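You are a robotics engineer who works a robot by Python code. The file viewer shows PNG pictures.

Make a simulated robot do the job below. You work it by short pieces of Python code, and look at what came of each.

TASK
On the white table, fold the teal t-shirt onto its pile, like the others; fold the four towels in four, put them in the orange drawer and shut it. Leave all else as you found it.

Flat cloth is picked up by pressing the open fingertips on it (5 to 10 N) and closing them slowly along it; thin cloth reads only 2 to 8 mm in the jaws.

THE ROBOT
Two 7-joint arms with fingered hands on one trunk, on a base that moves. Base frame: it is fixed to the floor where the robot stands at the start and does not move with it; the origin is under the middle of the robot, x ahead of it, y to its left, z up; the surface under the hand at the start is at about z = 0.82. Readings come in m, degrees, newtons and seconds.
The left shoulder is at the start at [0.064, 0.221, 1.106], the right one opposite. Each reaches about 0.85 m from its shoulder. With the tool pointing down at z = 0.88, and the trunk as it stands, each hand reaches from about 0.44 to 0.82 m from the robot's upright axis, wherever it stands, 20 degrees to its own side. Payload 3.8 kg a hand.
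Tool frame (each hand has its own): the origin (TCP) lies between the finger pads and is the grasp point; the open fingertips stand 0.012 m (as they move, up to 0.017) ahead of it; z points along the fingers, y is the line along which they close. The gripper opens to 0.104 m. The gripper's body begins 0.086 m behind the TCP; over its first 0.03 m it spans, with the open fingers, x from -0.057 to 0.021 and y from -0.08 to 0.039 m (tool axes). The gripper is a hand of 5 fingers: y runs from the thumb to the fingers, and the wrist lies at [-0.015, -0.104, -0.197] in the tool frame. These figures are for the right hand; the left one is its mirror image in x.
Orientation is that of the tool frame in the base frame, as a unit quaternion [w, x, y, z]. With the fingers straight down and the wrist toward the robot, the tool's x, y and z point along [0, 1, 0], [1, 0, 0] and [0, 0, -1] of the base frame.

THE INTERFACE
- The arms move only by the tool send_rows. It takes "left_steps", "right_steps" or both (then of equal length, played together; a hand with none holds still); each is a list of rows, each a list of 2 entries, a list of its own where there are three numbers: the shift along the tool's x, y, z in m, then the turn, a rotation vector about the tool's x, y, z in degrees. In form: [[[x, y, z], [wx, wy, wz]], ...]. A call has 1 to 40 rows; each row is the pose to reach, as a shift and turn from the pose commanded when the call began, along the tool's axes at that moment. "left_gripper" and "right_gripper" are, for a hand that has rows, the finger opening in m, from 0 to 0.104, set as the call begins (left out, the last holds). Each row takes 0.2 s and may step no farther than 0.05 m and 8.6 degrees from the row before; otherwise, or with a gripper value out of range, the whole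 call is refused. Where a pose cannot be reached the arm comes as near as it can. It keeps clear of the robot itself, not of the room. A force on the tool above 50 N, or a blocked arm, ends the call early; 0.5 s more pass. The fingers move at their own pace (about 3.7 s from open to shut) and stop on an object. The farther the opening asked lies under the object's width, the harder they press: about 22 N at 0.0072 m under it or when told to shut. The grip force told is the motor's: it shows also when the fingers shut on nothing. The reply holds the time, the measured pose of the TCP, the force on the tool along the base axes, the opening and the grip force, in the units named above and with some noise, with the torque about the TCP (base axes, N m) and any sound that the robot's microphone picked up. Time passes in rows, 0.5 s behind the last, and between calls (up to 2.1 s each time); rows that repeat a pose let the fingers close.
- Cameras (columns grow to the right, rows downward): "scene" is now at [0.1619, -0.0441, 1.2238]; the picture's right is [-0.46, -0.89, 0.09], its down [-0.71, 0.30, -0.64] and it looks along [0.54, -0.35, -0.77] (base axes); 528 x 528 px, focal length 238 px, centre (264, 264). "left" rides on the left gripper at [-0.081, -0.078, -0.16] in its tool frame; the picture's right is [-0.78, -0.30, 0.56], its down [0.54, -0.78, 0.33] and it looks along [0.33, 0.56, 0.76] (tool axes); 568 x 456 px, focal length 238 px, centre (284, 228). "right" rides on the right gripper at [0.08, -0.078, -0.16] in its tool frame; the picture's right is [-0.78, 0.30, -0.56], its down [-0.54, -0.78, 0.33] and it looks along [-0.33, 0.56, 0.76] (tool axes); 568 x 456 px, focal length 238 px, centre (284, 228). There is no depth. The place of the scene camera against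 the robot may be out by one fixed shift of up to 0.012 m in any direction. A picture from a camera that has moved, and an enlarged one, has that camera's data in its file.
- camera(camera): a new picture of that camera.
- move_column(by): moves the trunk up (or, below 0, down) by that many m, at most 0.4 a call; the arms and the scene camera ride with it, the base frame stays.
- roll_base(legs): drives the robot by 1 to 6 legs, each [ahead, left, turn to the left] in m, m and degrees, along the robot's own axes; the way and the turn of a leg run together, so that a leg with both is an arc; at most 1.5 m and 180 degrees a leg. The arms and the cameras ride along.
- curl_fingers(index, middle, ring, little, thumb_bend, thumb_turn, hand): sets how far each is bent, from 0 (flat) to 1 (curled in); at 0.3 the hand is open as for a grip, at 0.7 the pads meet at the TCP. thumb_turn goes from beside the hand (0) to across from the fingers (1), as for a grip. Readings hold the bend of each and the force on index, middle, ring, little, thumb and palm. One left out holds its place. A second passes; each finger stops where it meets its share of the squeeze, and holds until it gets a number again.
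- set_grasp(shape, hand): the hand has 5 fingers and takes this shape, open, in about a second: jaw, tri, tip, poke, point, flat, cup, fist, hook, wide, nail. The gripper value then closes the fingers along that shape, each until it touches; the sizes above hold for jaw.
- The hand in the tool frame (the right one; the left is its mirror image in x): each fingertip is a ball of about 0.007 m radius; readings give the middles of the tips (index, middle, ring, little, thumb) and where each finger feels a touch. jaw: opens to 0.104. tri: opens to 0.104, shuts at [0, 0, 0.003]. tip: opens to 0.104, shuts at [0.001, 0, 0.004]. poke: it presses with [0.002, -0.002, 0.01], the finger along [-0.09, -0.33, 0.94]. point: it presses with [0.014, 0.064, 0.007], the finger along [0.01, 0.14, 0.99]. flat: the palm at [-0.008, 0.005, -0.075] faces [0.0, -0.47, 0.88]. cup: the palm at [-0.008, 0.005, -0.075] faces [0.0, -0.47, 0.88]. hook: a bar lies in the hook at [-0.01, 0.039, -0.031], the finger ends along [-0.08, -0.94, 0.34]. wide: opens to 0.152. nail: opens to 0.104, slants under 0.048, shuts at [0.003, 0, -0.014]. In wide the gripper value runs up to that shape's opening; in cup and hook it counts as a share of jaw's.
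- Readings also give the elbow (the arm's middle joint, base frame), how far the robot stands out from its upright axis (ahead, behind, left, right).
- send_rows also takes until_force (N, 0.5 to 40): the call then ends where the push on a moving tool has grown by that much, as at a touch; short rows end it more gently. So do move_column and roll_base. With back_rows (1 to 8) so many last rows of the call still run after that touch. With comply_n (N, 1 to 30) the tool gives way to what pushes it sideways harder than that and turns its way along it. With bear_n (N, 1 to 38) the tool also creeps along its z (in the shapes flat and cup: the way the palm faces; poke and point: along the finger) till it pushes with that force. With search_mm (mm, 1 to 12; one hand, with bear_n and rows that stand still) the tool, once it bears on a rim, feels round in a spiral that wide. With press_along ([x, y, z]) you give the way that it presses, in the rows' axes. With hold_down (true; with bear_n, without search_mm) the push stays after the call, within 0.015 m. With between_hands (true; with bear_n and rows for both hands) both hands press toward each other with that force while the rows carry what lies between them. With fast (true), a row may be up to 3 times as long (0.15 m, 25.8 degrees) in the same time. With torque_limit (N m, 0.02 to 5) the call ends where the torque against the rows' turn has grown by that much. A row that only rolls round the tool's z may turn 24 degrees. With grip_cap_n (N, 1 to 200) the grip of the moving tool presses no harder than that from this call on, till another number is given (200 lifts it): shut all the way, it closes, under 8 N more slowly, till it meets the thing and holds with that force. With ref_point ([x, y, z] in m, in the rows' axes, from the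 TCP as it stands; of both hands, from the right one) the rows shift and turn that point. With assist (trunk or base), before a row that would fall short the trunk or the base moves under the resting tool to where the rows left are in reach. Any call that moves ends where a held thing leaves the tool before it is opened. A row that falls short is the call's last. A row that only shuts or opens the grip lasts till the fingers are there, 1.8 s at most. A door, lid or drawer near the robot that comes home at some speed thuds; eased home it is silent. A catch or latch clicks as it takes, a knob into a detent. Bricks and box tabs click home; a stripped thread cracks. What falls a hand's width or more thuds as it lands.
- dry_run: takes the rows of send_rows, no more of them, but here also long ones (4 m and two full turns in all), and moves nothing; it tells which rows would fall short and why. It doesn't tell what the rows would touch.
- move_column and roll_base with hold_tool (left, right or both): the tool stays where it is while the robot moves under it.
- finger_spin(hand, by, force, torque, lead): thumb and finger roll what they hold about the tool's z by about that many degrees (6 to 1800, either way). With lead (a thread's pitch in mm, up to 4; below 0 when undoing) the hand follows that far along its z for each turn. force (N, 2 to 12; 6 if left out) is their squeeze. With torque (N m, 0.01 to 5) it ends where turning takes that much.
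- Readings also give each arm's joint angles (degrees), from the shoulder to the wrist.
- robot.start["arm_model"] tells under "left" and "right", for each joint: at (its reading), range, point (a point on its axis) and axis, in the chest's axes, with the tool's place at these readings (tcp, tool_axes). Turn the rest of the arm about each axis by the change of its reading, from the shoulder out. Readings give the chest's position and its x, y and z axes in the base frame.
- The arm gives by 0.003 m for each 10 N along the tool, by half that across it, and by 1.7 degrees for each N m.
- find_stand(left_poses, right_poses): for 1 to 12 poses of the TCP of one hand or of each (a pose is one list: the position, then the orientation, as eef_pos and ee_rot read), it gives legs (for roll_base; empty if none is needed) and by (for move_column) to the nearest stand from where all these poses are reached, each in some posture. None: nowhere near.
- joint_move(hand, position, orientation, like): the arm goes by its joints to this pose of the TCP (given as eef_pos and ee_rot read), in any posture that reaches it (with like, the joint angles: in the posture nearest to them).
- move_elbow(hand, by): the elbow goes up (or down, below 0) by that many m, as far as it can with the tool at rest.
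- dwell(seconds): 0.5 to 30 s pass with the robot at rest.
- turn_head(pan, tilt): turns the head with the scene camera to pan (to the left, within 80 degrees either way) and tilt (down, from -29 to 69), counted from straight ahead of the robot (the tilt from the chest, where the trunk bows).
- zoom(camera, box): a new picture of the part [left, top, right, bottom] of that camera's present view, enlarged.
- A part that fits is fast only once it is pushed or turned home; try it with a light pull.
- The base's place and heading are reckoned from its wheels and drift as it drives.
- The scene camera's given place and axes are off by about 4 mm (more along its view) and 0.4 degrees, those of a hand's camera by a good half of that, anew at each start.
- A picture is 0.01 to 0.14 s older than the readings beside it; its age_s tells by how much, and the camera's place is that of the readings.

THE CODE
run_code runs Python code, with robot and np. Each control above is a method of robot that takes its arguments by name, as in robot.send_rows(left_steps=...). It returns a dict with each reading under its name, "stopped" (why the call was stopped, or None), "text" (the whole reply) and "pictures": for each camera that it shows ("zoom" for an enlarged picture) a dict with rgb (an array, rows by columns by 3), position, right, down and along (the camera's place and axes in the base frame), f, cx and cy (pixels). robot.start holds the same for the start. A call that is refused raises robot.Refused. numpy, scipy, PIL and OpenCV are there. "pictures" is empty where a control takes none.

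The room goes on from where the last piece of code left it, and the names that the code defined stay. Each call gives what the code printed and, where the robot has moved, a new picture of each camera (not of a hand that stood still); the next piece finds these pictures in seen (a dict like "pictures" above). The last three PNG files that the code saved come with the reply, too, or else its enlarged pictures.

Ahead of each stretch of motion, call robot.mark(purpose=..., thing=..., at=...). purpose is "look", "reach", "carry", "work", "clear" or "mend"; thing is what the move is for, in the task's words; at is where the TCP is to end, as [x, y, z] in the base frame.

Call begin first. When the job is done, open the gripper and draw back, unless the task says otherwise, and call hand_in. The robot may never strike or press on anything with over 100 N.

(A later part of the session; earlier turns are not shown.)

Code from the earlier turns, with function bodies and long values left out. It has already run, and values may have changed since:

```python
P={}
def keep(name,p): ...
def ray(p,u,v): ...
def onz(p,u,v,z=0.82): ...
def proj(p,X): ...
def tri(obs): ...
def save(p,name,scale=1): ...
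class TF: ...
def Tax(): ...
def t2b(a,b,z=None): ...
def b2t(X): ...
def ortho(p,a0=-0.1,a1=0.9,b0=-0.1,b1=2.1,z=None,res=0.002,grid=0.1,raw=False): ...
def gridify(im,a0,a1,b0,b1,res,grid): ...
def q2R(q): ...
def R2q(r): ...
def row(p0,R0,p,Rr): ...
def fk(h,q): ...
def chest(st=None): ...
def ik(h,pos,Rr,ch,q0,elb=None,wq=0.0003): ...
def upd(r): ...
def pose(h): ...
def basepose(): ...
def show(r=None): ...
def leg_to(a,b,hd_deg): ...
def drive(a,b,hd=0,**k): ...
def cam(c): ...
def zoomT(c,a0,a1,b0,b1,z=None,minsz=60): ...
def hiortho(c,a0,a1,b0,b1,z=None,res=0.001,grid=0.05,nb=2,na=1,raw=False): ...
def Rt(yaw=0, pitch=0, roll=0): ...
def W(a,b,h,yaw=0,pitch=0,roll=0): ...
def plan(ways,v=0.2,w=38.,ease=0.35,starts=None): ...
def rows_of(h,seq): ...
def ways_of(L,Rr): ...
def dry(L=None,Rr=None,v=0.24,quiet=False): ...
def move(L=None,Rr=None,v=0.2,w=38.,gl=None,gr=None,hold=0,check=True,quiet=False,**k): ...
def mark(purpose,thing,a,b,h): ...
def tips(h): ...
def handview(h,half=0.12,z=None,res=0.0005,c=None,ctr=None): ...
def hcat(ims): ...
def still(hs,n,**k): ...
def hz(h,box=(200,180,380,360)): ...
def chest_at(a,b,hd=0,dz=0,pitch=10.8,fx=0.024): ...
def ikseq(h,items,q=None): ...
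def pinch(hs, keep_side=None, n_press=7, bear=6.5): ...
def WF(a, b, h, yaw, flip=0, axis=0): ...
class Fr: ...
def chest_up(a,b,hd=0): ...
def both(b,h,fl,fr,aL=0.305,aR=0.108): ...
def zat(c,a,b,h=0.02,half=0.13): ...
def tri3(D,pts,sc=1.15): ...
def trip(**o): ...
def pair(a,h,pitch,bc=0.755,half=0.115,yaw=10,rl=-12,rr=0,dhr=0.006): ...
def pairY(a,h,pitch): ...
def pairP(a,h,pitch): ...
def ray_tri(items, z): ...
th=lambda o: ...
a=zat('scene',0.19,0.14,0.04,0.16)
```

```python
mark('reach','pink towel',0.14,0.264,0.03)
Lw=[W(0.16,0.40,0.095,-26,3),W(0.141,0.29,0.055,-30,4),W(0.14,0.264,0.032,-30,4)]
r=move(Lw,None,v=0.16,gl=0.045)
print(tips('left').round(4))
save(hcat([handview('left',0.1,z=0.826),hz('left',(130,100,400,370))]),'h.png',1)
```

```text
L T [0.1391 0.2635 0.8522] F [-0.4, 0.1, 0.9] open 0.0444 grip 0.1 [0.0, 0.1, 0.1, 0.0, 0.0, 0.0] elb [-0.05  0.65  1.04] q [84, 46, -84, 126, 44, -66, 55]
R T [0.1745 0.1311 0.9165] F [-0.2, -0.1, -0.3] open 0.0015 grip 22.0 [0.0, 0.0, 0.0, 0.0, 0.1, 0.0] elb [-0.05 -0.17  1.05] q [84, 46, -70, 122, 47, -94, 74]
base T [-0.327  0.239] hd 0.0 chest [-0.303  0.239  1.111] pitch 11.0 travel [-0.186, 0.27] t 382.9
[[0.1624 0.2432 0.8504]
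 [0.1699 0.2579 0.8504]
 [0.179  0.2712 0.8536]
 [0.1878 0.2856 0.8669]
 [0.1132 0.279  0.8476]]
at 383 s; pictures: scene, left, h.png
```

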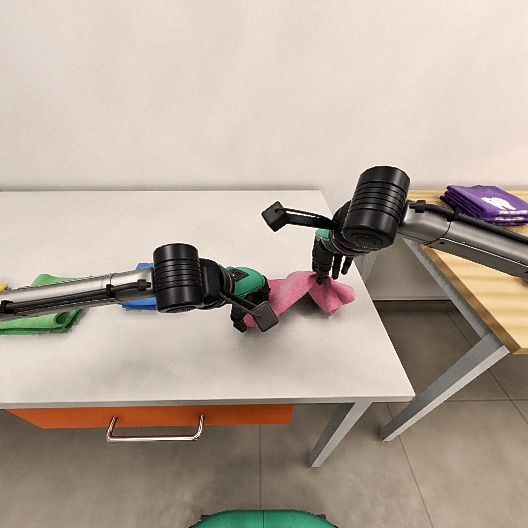

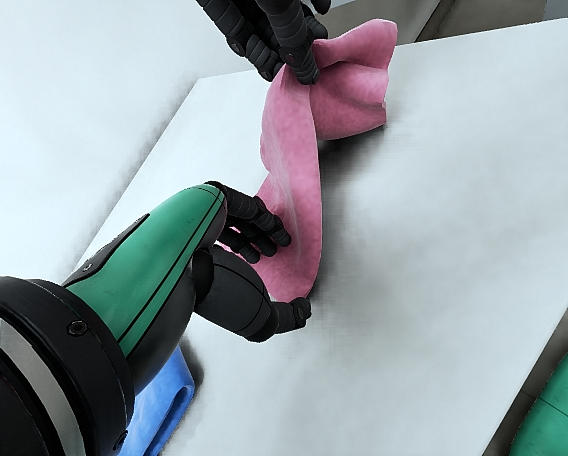

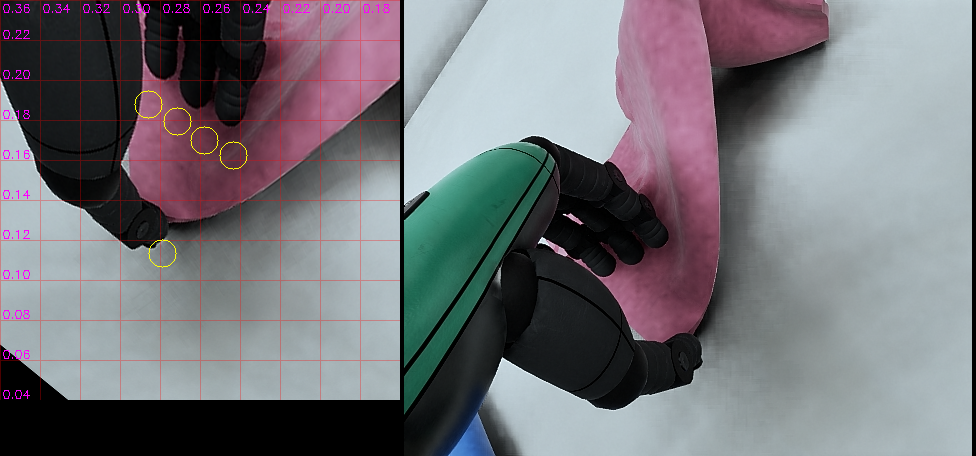

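```python
mark('mend','pink towel',0.165,0.25,0.016)
r=move([W(0.144,0.263,0.024,-30,4)],None,v=0.05,quiet=True)
r=pinch(['left'],{'left':+1})
print(tips('left').round(4))
save(hz('left',(130,100,400,370)),'h.png',1)
```

```text
left pressed at [0.1454 0.2633 0.8358] [-0.7, 0.6, 3.3]
L T [0.1648 0.2515 0.8372] F [-0.2, -0.2, 6.2] open 0.0 grip 22.3 [0.1, 0.0, 0.0, 0.1, 0.0, 0.0] elb [-0.04  0.63  1.03] q [82, 42, -84, 119, 42, -63, 53]
R T [0.1743 0.131  0.9163] F [-0.1, 0.4, -0.5] open 0.0015 grip 22.1 [0.0, 0.1, 0.1, 0.1, 0.1, 0.0] elb [-0.05 -0.17  1.04] q [84, 46, -70, 122, 47, -94, 74]
base T [-0.327  0.239] hd 0.0 chest [-0.303  0.239  1.111] pitch 11.0 travel [-0.186, 0.27] t 388.2
[[0.1631 0.2452 0.8341]
 [0.1744 0.2594 0.8335]
 [0.1799 0.275  0.8374]
 [0.1879 0.2881 0.8497]
 [0.1504 0.2591 0.8315]]
at 388 s; pictures: scene, left, h.png
```

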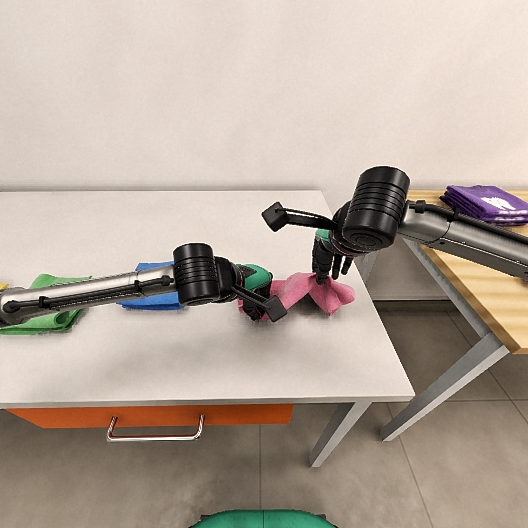

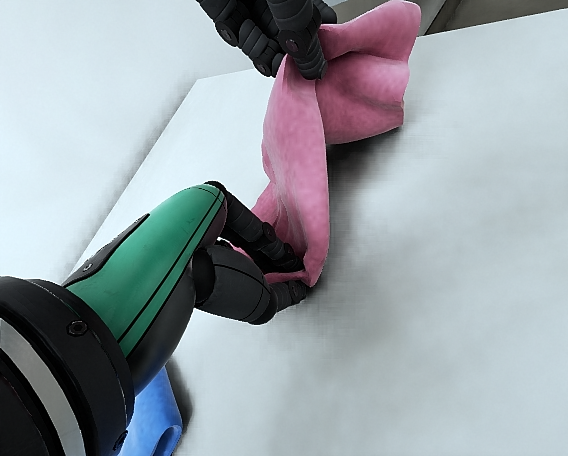

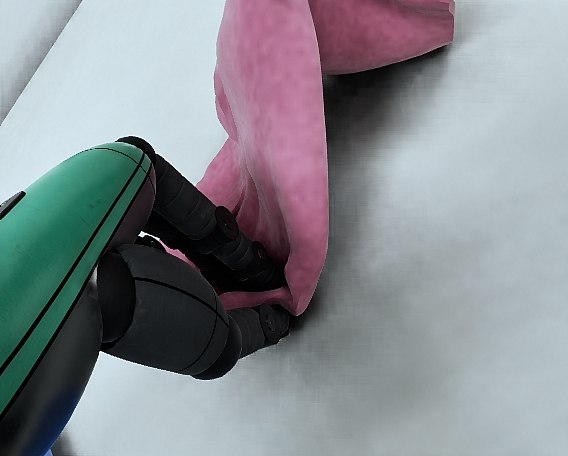

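```python
mark('mend','pink towel',0.31,0.21,0.165)
Lw=[W(0.175,0.265,0.07,-36,2),W(0.22,0.286,0.15,-42,0),W(0.31,0.29,0.165,-42,0)]
Rw=[W(0.18,0.125,0.12,6,0),W(0.22,0.133,0.16,15,0),W(0.31,0.135,0.165,15,0)]
r=move(Lw,Rw,v=0.12,hold=1)
a=zat('scene',0.30,0.19,0.09,0.19)
save(a,'z.png',1.3)
```

```text
L T [0.3102 0.2902 0.9824] F [-0.7, 0.1, 0.4] open 0.0 grip 22.2 [0.0, 0.0, 0.0, 0.1, 0.0, 0.0] elb [0.   0.58 1.1 ] q [98, 30, -73, 78, 81, -68, 5]
R T [0.3106 0.1355 0.9853] F [-0.4, 0.3, -0.3] open 0.0015 grip 22.4 [0.1, 0.0, 0.0, 0.0, 0.0, 0.0] elb [-0.01 -0.13  1.08] q [92, 34, -65, 87, 61, -78, 33]
base T [-0.327  0.239] hd 0.0 chest [-0.304  0.239  1.112] pitch 10.9 travel [-0.186, 0.27] t 391.2
at 391 s; pictures: scene, right, left, z.png
```

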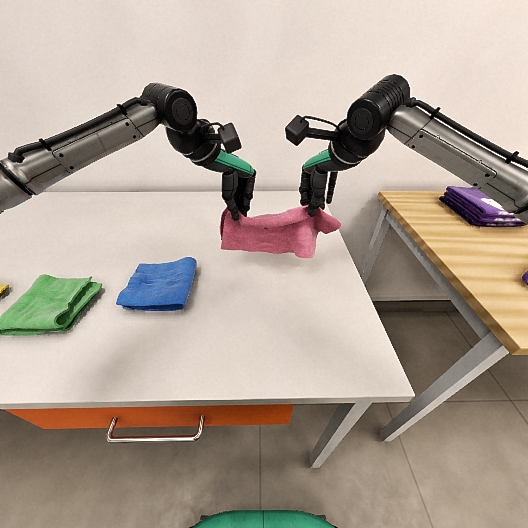

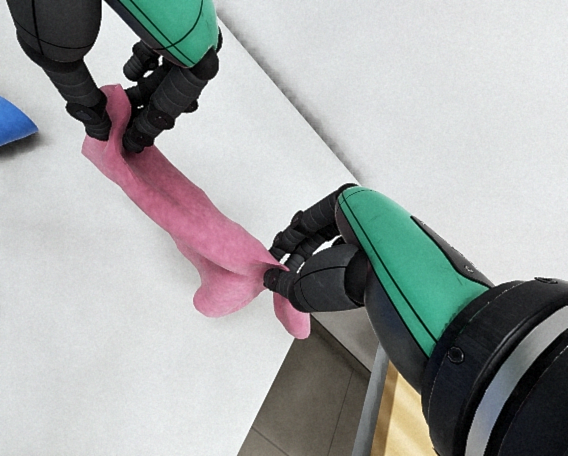

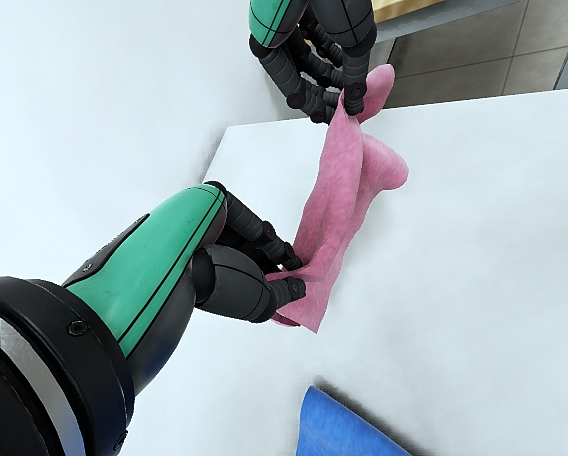

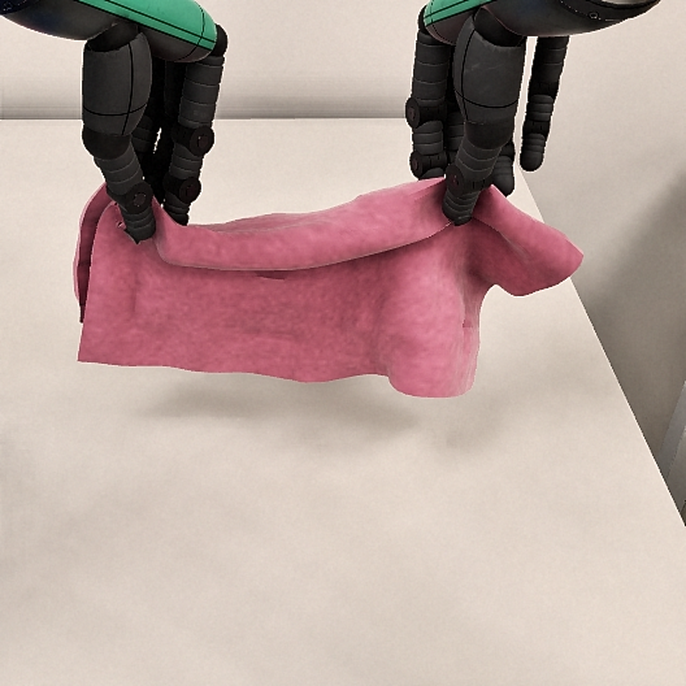

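```python
X,e=tri([(a,78/1.3,360/1.3),(P['left'],318,333)]); print('bottom left',b2t(X).round(3),e)
mark('mend','pink towel',0.135,0.225,0.022)
Lw=[W(0.29,0.290,0.125,-42,0),W(0.245,0.294,0.09,-42,0),W(0.195,0.30,0.055,-42,2),W(0.15,0.305,0.03,-42,4),W(0.13,0.307,0.024,-42,4)]
Rw=[W(0.29,0.133,0.125,15,0),W(0.24,0.135,0.09,15,0),W(0.188,0.139,0.055,12,2),W(0.14,0.143,0.03,10,4),W(0.12,0.145,0.024,10,4)]
r=move(Lw,Rw,v=0.09,hold=1)
a=zat('scene',0.20,0.20,0.02,0.19)
save(a,'z.png',1.3)
```

```text
bottom left [-0.035  0.232  1.145] [array([168.2,  34.3]), array([ 34.5, -43.6])]
L T [0.1304 0.3068 0.8437] F [-0.5, -0.5, 1.3] open 0.0 grip 21.6 [0.0, 0.1, 0.1, 0.0, 0.0, 0.0] elb [-0.09  0.69  1.04] q [80, 58, -81, 127, 54, -54, 34]
R T [0.1191 0.1435 0.8444] F [0.3, 0.6, 0.0] open 0.0015 grip 22.1 [0.0, 0.1, 0.0, 0.1, 0.1, 0.0] elb [-0.09 -0.2   1.02] q [71, 55, -75, 135, 34, -79, 69]
base T [-0.327  0.239] hd 0.0 chest [-0.303  0.239  1.111] pitch 11.0 travel [-0.186, 0.27] t 395.1
at 396 s; pictures: scene, right, left, z.png
```

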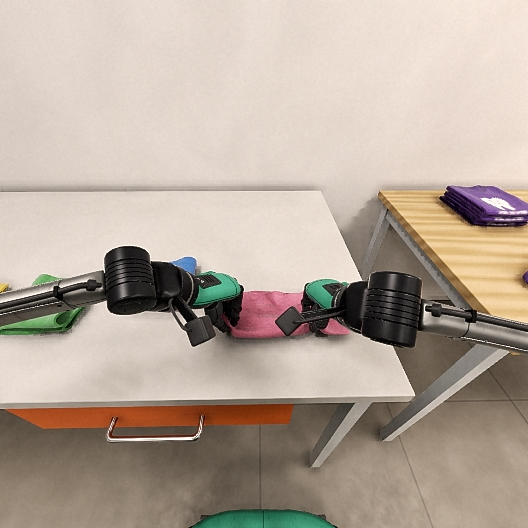

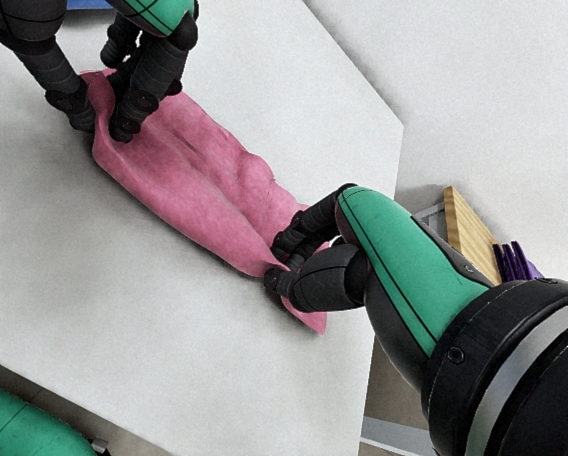

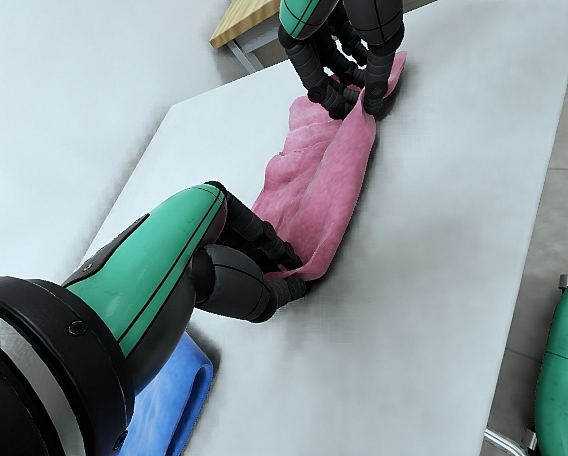

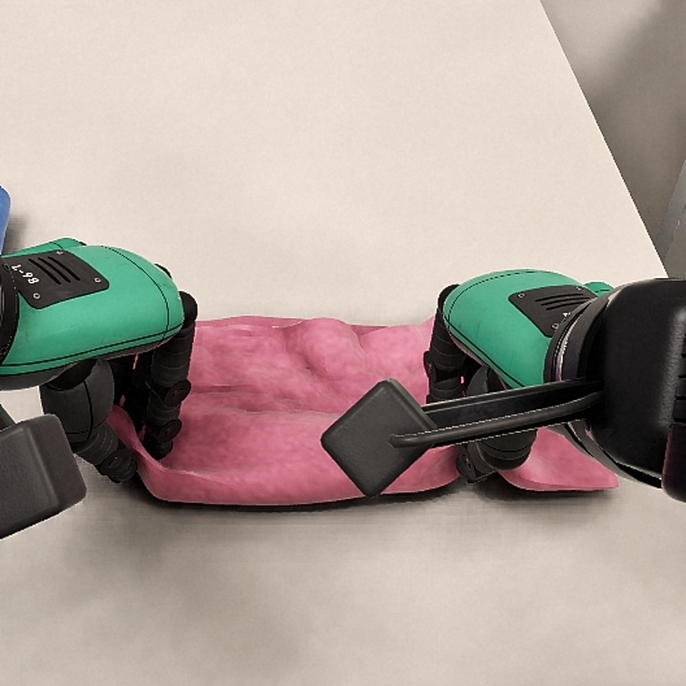

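```python
mark('clear','pink towel',0.17,0.07,0.11)
r=move([W(0.12,0.316,0.027,-42,4)],[W(0.107,0.141,0.027,10,4)],v=0.02,gl=0.04,gr=0.045,hold=2,quiet=True)
Lw=[W(0.118,0.32,0.07,-40,3),W(0.14,0.42,0.13,-30,0),W(0.17,0.56,0.15,-15,0)]
Rw=[W(0.107,0.138,0.07,14,4),W(0.14,0.11,0.11,40,4),W(0.17,0.07,0.11,70,4)]
r=move(Lw,Rw,v=0.16)
i1=hiortho('scene',0.03,0.33,0.0,0.40,z=0.828,res=0.0006,grid=0.02,nb=1)
i2=hiortho('right',0.03,0.33,0.0,0.40,z=0.828,res=0.0006,grid=0.02,nb=1)
save(hcat([i1,i2]),'o1.png',1.1)
```

```text
L T [0.1704 0.5595 0.9701] F [-0.6, 0.0, 0.6] open 0.0389 grip 0.0 [0.1, 0.0, 0.1, 0.1, 0.0, 0.1] elb [-0.21  0.75  1.11] q [87, 86, -65, 118, 83, -65, 19]
R T [0.1699 0.0706 0.9305] F [-0.4, 0.2, 0.0] open 0.0459 grip 0.0 [0.0, 0.1, 0.0, 0.0, 0.1, 0.0] elb [-0.12 -0.23  1.06] q [77, 64, -59, 108, 104, -66, -32]
base T [-0.327  0.239] hd 0.0 chest [-0.304  0.239  1.112] pitch 10.9 travel [-0.186, 0.27] t 401.2
at 401 s; pictures: scene, right, left, o1.png
```

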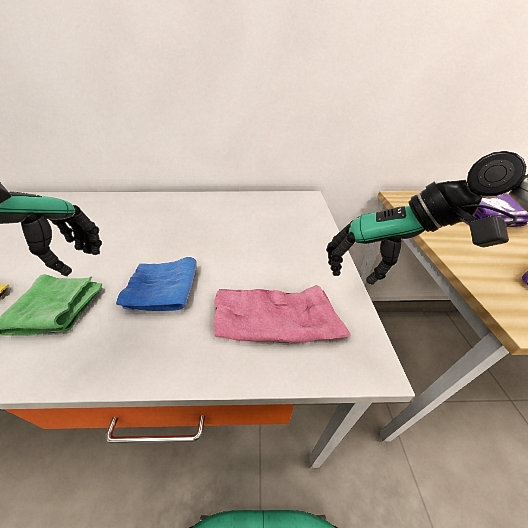

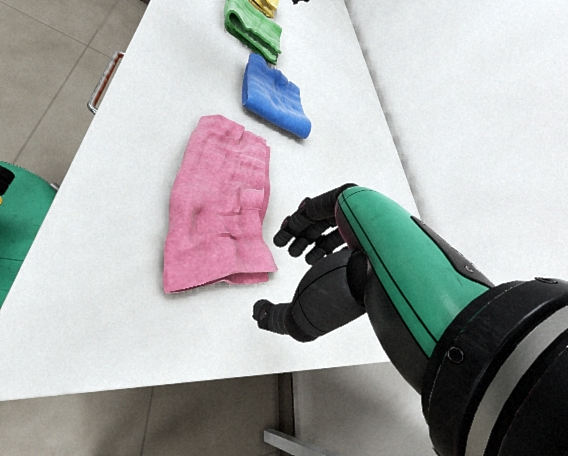

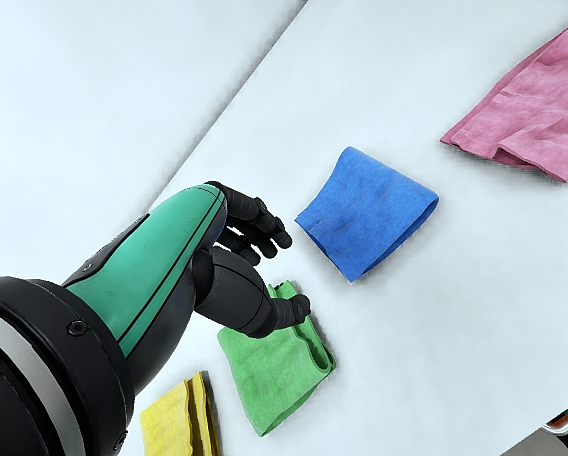

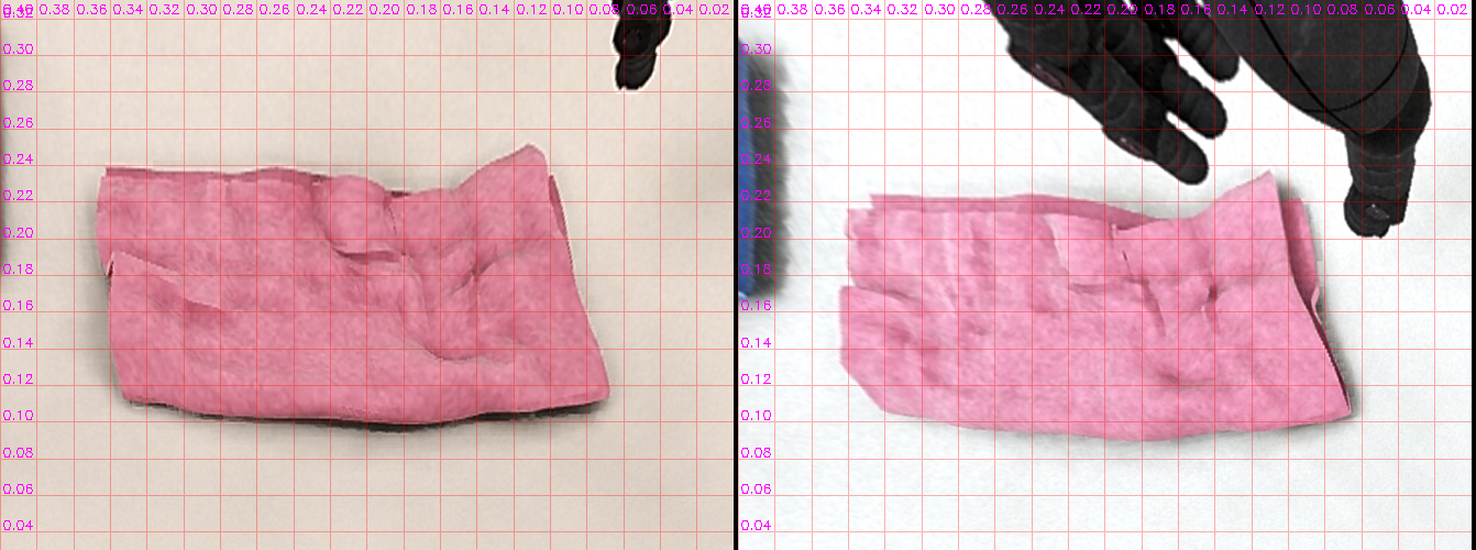

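```python
a=zat('right',0.17,0.18,0.01,0.12); b=zat('scene',0.17,0.2,0.01,0.15); c=zat('left',0.17,0.28,0.01,0.12)
save(hcat([a['rgb'],b['rgb'],c['rgb']]),'z.png',1.15)
```

```text
at 401 s; pictures: z.png
```

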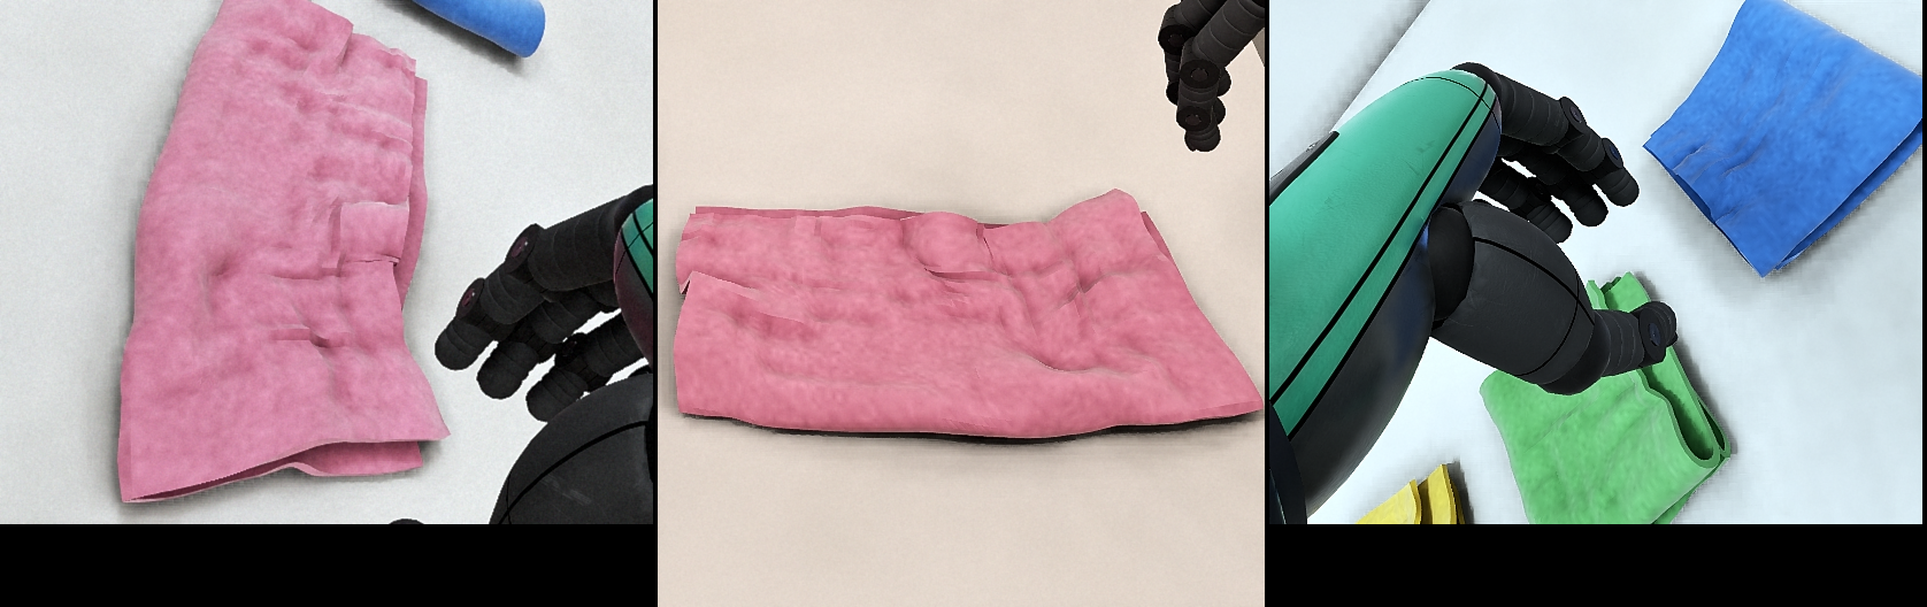

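```python
arc=[W(0.158,0.136,0.055,101,0),W(0.159,0.174,0.09,99,-10),W(0.161,0.219,0.097,97,-22),W(0.163,0.269,0.076,95,-34),W(0.165,0.311,0.043,94,-40)]
app=[W(0.166,0.092,0.07,96,4),W(0.164,0.100,0.034,101,4)]
print(dry(None,app+[W(0.158,0.123,0.016,101,4)]+arc))
mark('reach','pink towel',0.164,0.10,0.034)
r=move(None,app,v=0.14)
print(tips('right').round(4))
save(hcat([handview('right',0.1,z=0.826),hz('right',(130,100,400,370))]),'h.png',1)
```

```text
DRY 13 every row is in reach
True
L T [0.17   0.5596 0.9702] F [0.0, 0.1, 0.6] open 0.0389 grip 0.0 [0.0, 0.0, 0.0, 0.0, 0.0, 0.0] elb [-0.21  0.75  1.11] q [87, 86, -65, 118, 83, -66, 19]
R T [0.1639 0.0992 0.8534] F [-0.1, -0.1, 0.3] open 0.0459 grip 0.1 [0.1, 0.0, 0.0, 0.0, 0.0, 0.1] elb [-0.08 -0.19  1.02] q [74, 50, -63, 93, 110, -78, -66]
base T [-0.327  0.239] hd 0.0 chest [-0.303  0.239  1.111] pitch 11.0 travel [-0.186, 0.27] t 403.0
[[0.152  0.1282 0.8511]
 [0.1677 0.1319 0.8515]
 [0.1857 0.1339 0.8553]
 [0.1991 0.1378 0.8682]
 [0.1702 0.0686 0.8481]]
at 403 s; pictures: scene, right, h.png
```

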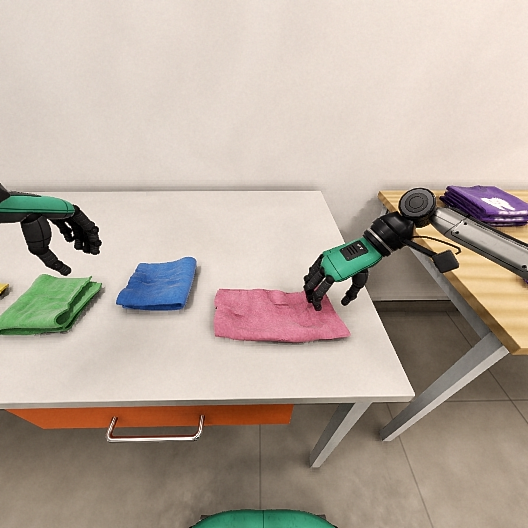

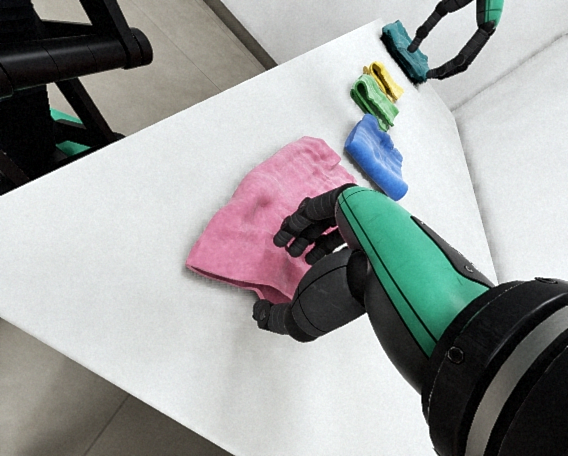

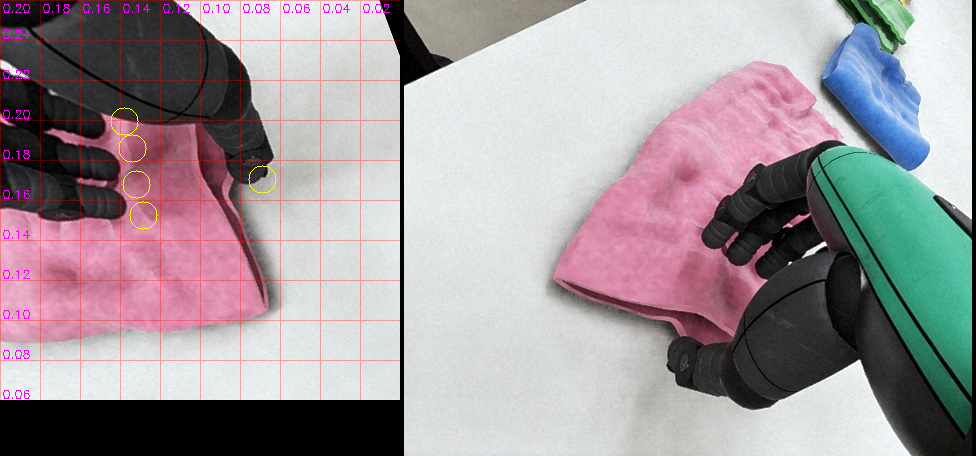

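```python
mark('reach','pink towel',0.158,0.127,0.016)
r=move(None,[W(0.162,0.105,0.024,101,4)],v=0.05,quiet=True)
r=pinch(['right'],{'right':+1})
print(tips('right').round(4))
save(hz('right',(130,100,400,370)),'h.png',1)
```

```text
right pressed at [0.162  0.1064 0.832 ] [-1.1, -0.4, 5.5]
L T [0.1694 0.5597 0.9706] F [-0.1, 0.2, 0.6] open 0.0389 grip 0.0 [0.1, 0.0, 0.0, 0.0, 0.0, 0.0] elb [-0.21  0.75  1.11] q [87, 86, -65, 118, 83, -66, 19]
R T [0.1579 0.1276 0.8346] F [-0.7, 0.1, 7.4] open 0.0 grip 22.2 [0.0, 0.0, 0.0, 0.0, 0.0, 0.0] elb [-0.07 -0.18  1.01] q [72, 47, -64, 94, 107, -74, -64]
base T [-0.327  0.239] hd 0.0 chest [-0.304  0.239  1.111] pitch 10.9 travel [-0.186, 0.27] t 408.3
[[0.1529 0.133  0.8301]
 [0.1668 0.1353 0.8306]
 [0.1839 0.134  0.8346]
 [0.1989 0.1351 0.847 ]
 [0.1622 0.1154 0.8299]]
at 408 s; pictures: scene, right, h.png
```

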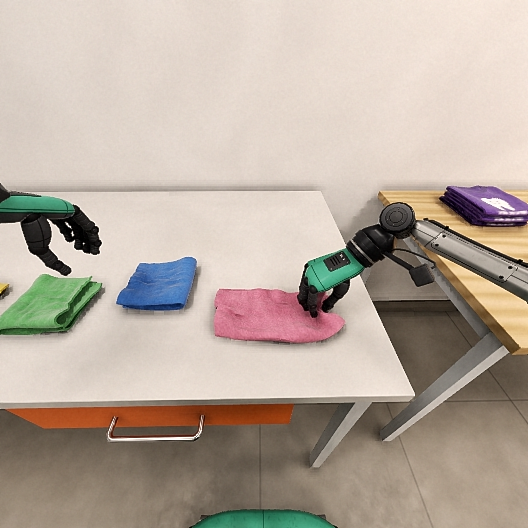

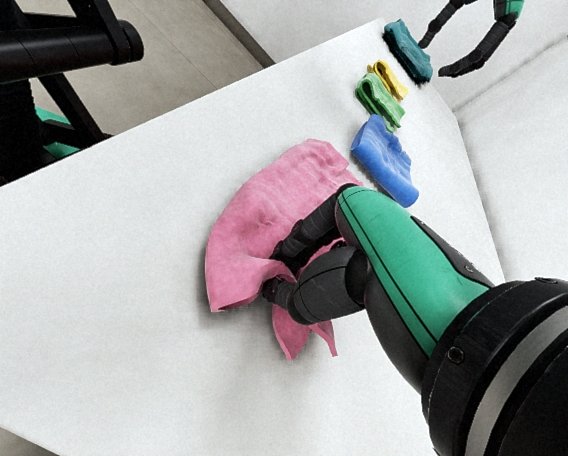

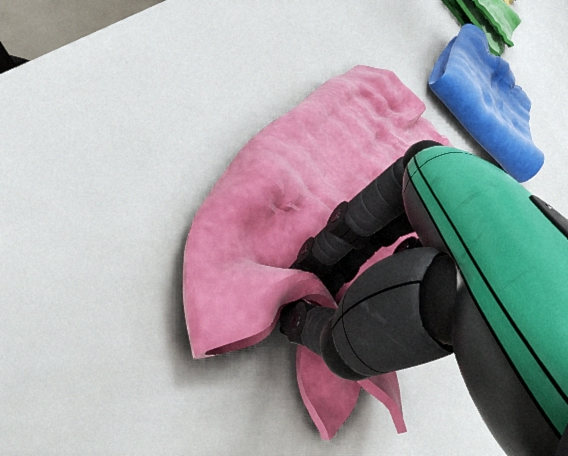

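```python
mark('work','pink towel',0.165,0.30,0.05)
arc=[W(0.158,0.140,0.055,101,0),W(0.159,0.177,0.09,99,-10),W(0.161,0.221,0.097,97,-22),W(0.163,0.269,0.076,95,-34)]
r=move(None,arc,v=0.09)
a=zat('scene',0.17,0.25,0.04,0.15)
save(hcat([a['rgb'],hz('right',(100,100,400,400))]),'z.png',1.2)
```

```text
L T [0.1704 0.5598 0.9701] F [-0.2, 0.2, 0.5] open 0.0389 grip 0.0 [0.0, 0.0, 0.1, 0.0, 0.0, 0.0] elb [-0.21  0.75  1.11] q [87, 86, -65, 118, 83, -66, 19]
R T [0.1635 0.2692 0.892 ] F [-0.4, -0.1, 0.3] open 0.0 grip 22.5 [0.0, 0.0, 0.0, 0.0, 0.0, 0.0] elb [0.03 0.   1.08] q [96, 9, -81, 78, 84, -94, -27]
base T [-0.327  0.239] hd 0.0 chest [-0.303  0.239  1.112] pitch 11.0 travel [-0.186, 0.27] t 411.3
at 412 s; pictures: scene, right, z.png
```

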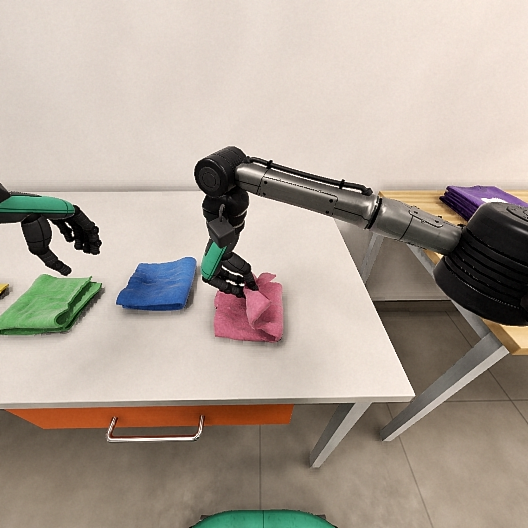

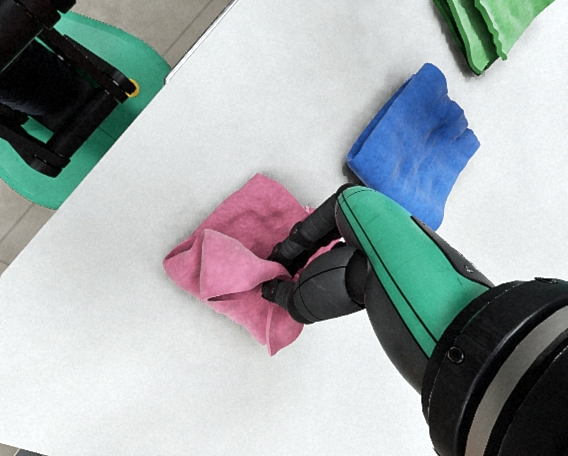

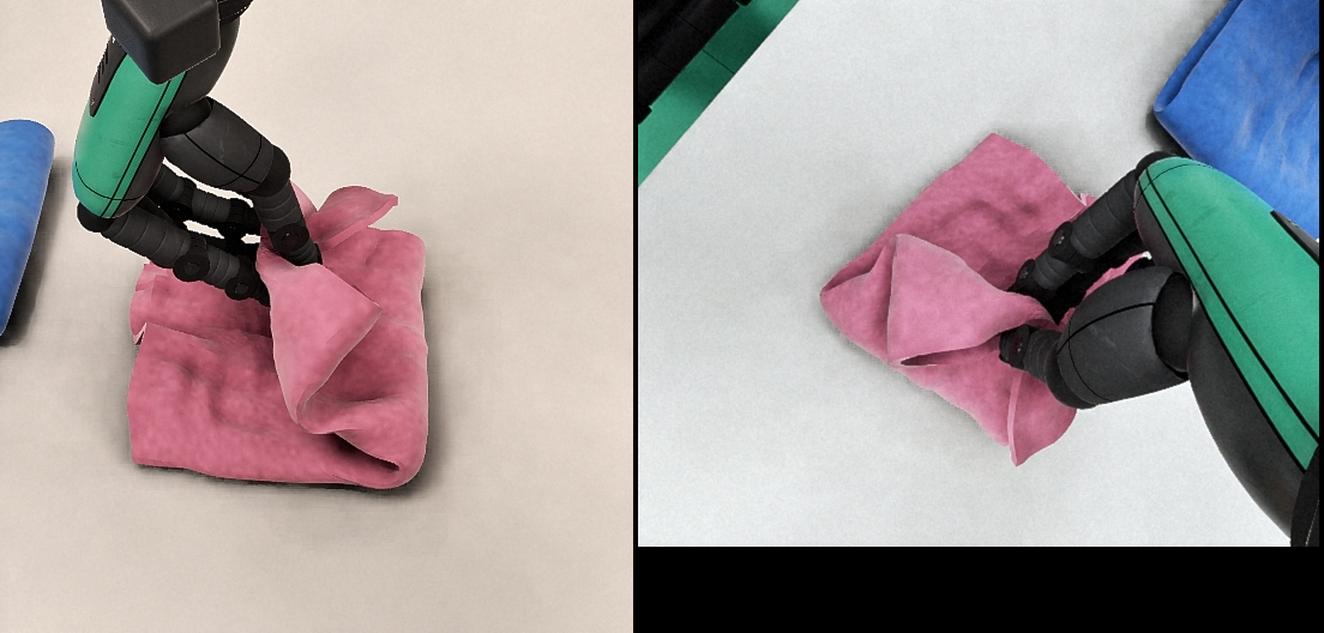

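```python
for pt,yw in [(-48,94),(-55,94),(-60,94),(-55,85),(-60,80)]:
    print(pt,yw); dry(None,[W(0.164,0.295,0.058,yw,pt*0.85),W(0.165,0.314,0.046,yw,pt),W(0.165,0.33,0.052,yw,pt)])
```

```text
-48 94
DRY 4 every row is in reach
-55 94
DRY 5 every row is in reach
-60 94
DRY 6 right hand would fall short: row 5, 6 (row 5: joint 2 at its end (1 is at the shoulder); short by 0.003 m and 1.0 degrees; the last pose is in reach with the trunk moved by -0.05 m; with assist the robot looks for a place from which the rows are in reach)
-55 85
DRY 6 right hand would fall short: row 6 (row 6: joint 2 at its end (1 is at the shoulder); short by 0.007 m and 0.0 degrees; the last pose is in reach with the trunk moved by -0.05 m; with assist the robot looks for a place from which the rows are in reach)
-60 80
DRY 6 right hand would fall short: row 5, 6 (row 5: joint 2 at its end (1 is at the shoulder); short by 0.009 m and 3.0 degrees; the last pose is in reach with the trunk moved by -0.15 m; with assist the robot looks for a place from which the rows are in reach)
at 412 s; pictures: scene
```

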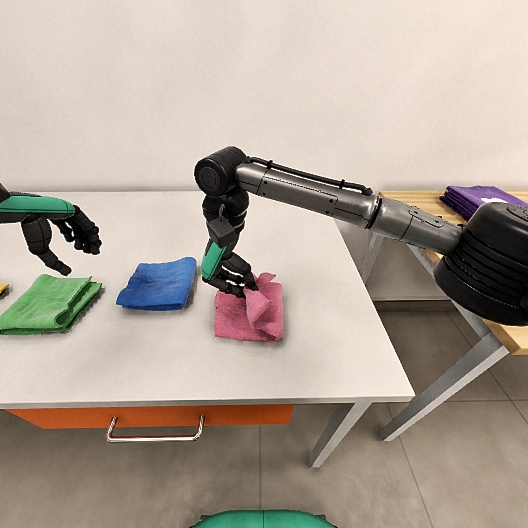

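```python
mark('work','pink towel',0.165,0.314,0.046)
r=move(None,[W(0.164,0.296,0.06,94,-46),W(0.165,0.315,0.046,94,-54)],v=0.07,w=25,quiet=True)
mark('clear','pink towel',0.17,0.335,0.12)
r=move(None,[W(0.165,0.318,0.056,94,-52)],v=0.015,gr=0.035,hold=3)
a=zat('scene',0.17,0.27,0.04,0.15)
save(hcat([a['rgb'],hz('right',(100,100,400,400))]),'z.png',1.2)
```

```text
L T [0.1704 0.5599 0.97  ] F [-0.2, 0.4, 0.7] open 0.0389 grip 0.0 [0.0, 0.1, 0.1, 0.0, 0.0, 0.0] elb [-0.21  0.75  1.11] q [87, 86, -65, 118, 83, -66, 19]
R T [0.1645 0.3181 0.8766] F [-0.2, -0.3, 0.0] open 0.0363 grip 0.0 [0.0, 0.0, 0.0, 0.0, 0.0, 0.0] elb [0.01 0.13 1.09] q [98, -16, -90, 49, 80, -102, -30]
base T [-0.327  0.239] hd 0.0 chest [-0.303  0.239  1.112] pitch 11.0 travel [-0.186, 0.27] t 415.8
at 416 s; pictures: scene, right, z.png
```

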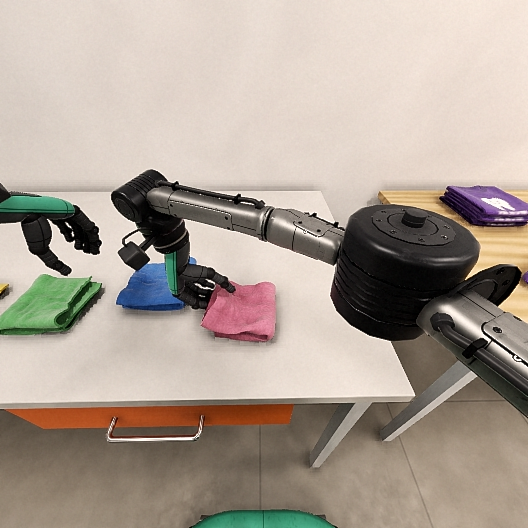

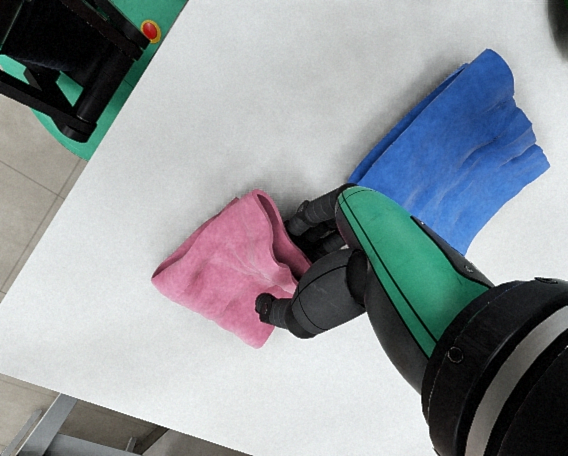

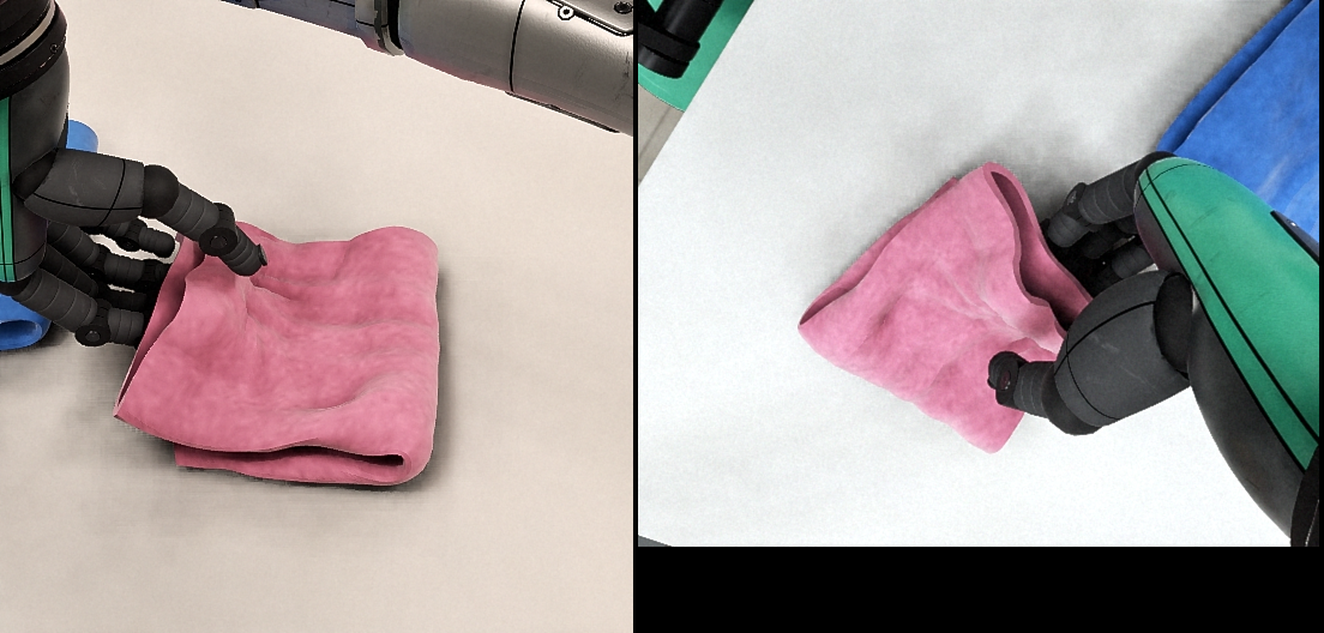

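```python
mark('clear','pink towel',0.15,0.25,0.16)
r=move(None,[W(0.165,0.338,0.061,94,-40),W(0.165,0.347,0.078,94,-26)],v=0.05,w=22,quiet=True)
r=move(None,[W(0.165,0.338,0.125,88,-14),W(0.15,0.25,0.16,62,0)],v=0.16)
i1=hiortho('scene',0.03,0.35,0.1,0.60,z=0.835,res=0.0007,grid=0.02,nb=1)
i2=hiortho('right',0.03,0.35,0.1,0.60,z=0.835,res=0.0007,grid=0.02,nb=1)
save(hcat([i1,i2]),'o1.png',1.1)
```

```text
L T [0.1704 0.5601 0.97  ] F [-0.4, 0.5, 0.5] open 0.0389 grip 0.1 [0.1, 0.0, 0.1, 0.0, 0.0, 0.0] elb [-0.21  0.75  1.11] q [87, 86, -65, 118, 83, -66, 19]
R T [0.1511 0.2501 0.9801] F [0.0, 0.2, 0.0] open 0.0363 grip 0.0 [0.0, 0.0, 0.1, 0.0, 0.0, 0.0] elb [-0.02 -0.14  1.08] q [93, 37, -69, 109, 84, -71, 9]
base T [-0.327  0.239] hd 0.0 chest [-0.303  0.239  1.111] pitch 11.0 travel [-0.186, 0.27] t 420.0
at 420 s; pictures: scene, right, o1.png
```

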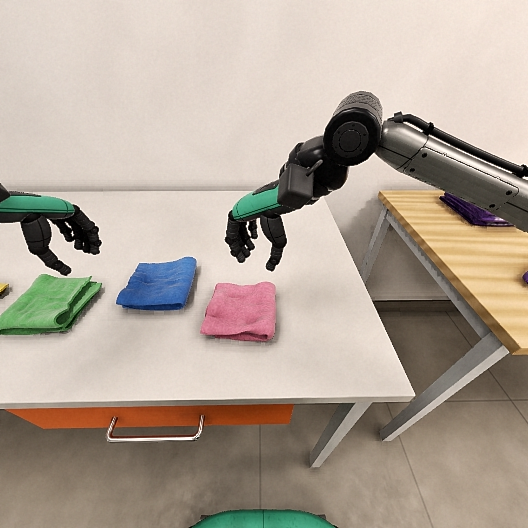

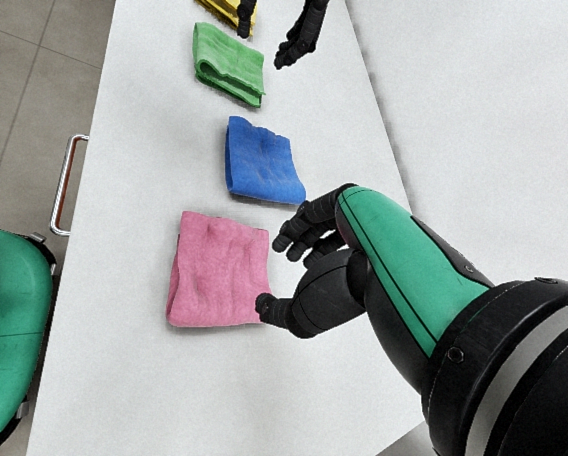

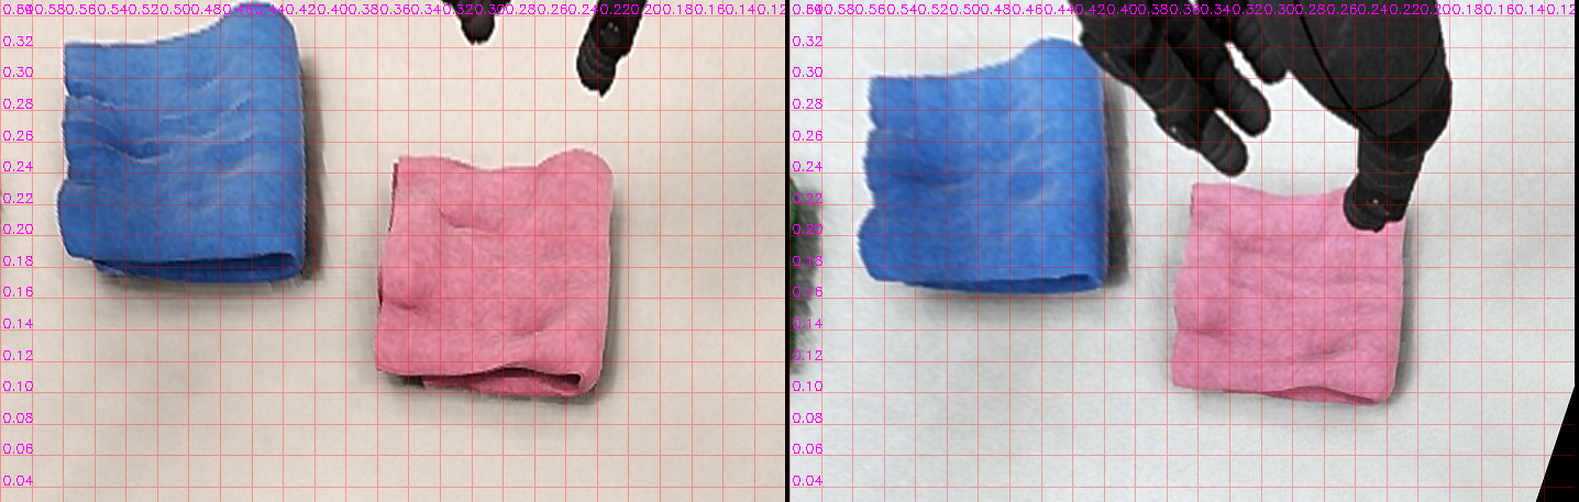

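```python
for c in ['scene','right']: cam(c)
D={'scene':robot.zoom(camera='scene',box=[80,350,230,500])['pictures']['zoom'],'right':robot.zoom(camera='right',box=[10,110,160,260])['pictures']['zoom']}
save(hcat([D[c]['rgb'] for c in D]),'z.png',1.15)
for c in D: print(D[c]['rgb'].shape)
s2=robot.zoom(camera='scene',box=[0,228,300,528])['pictures']['zoom']; save(s2,'z2.png',1.5)
```

```text
(528, 528, 3)
(456, 568, 3)
at 420 s; pictures: z.png, z2.png
```

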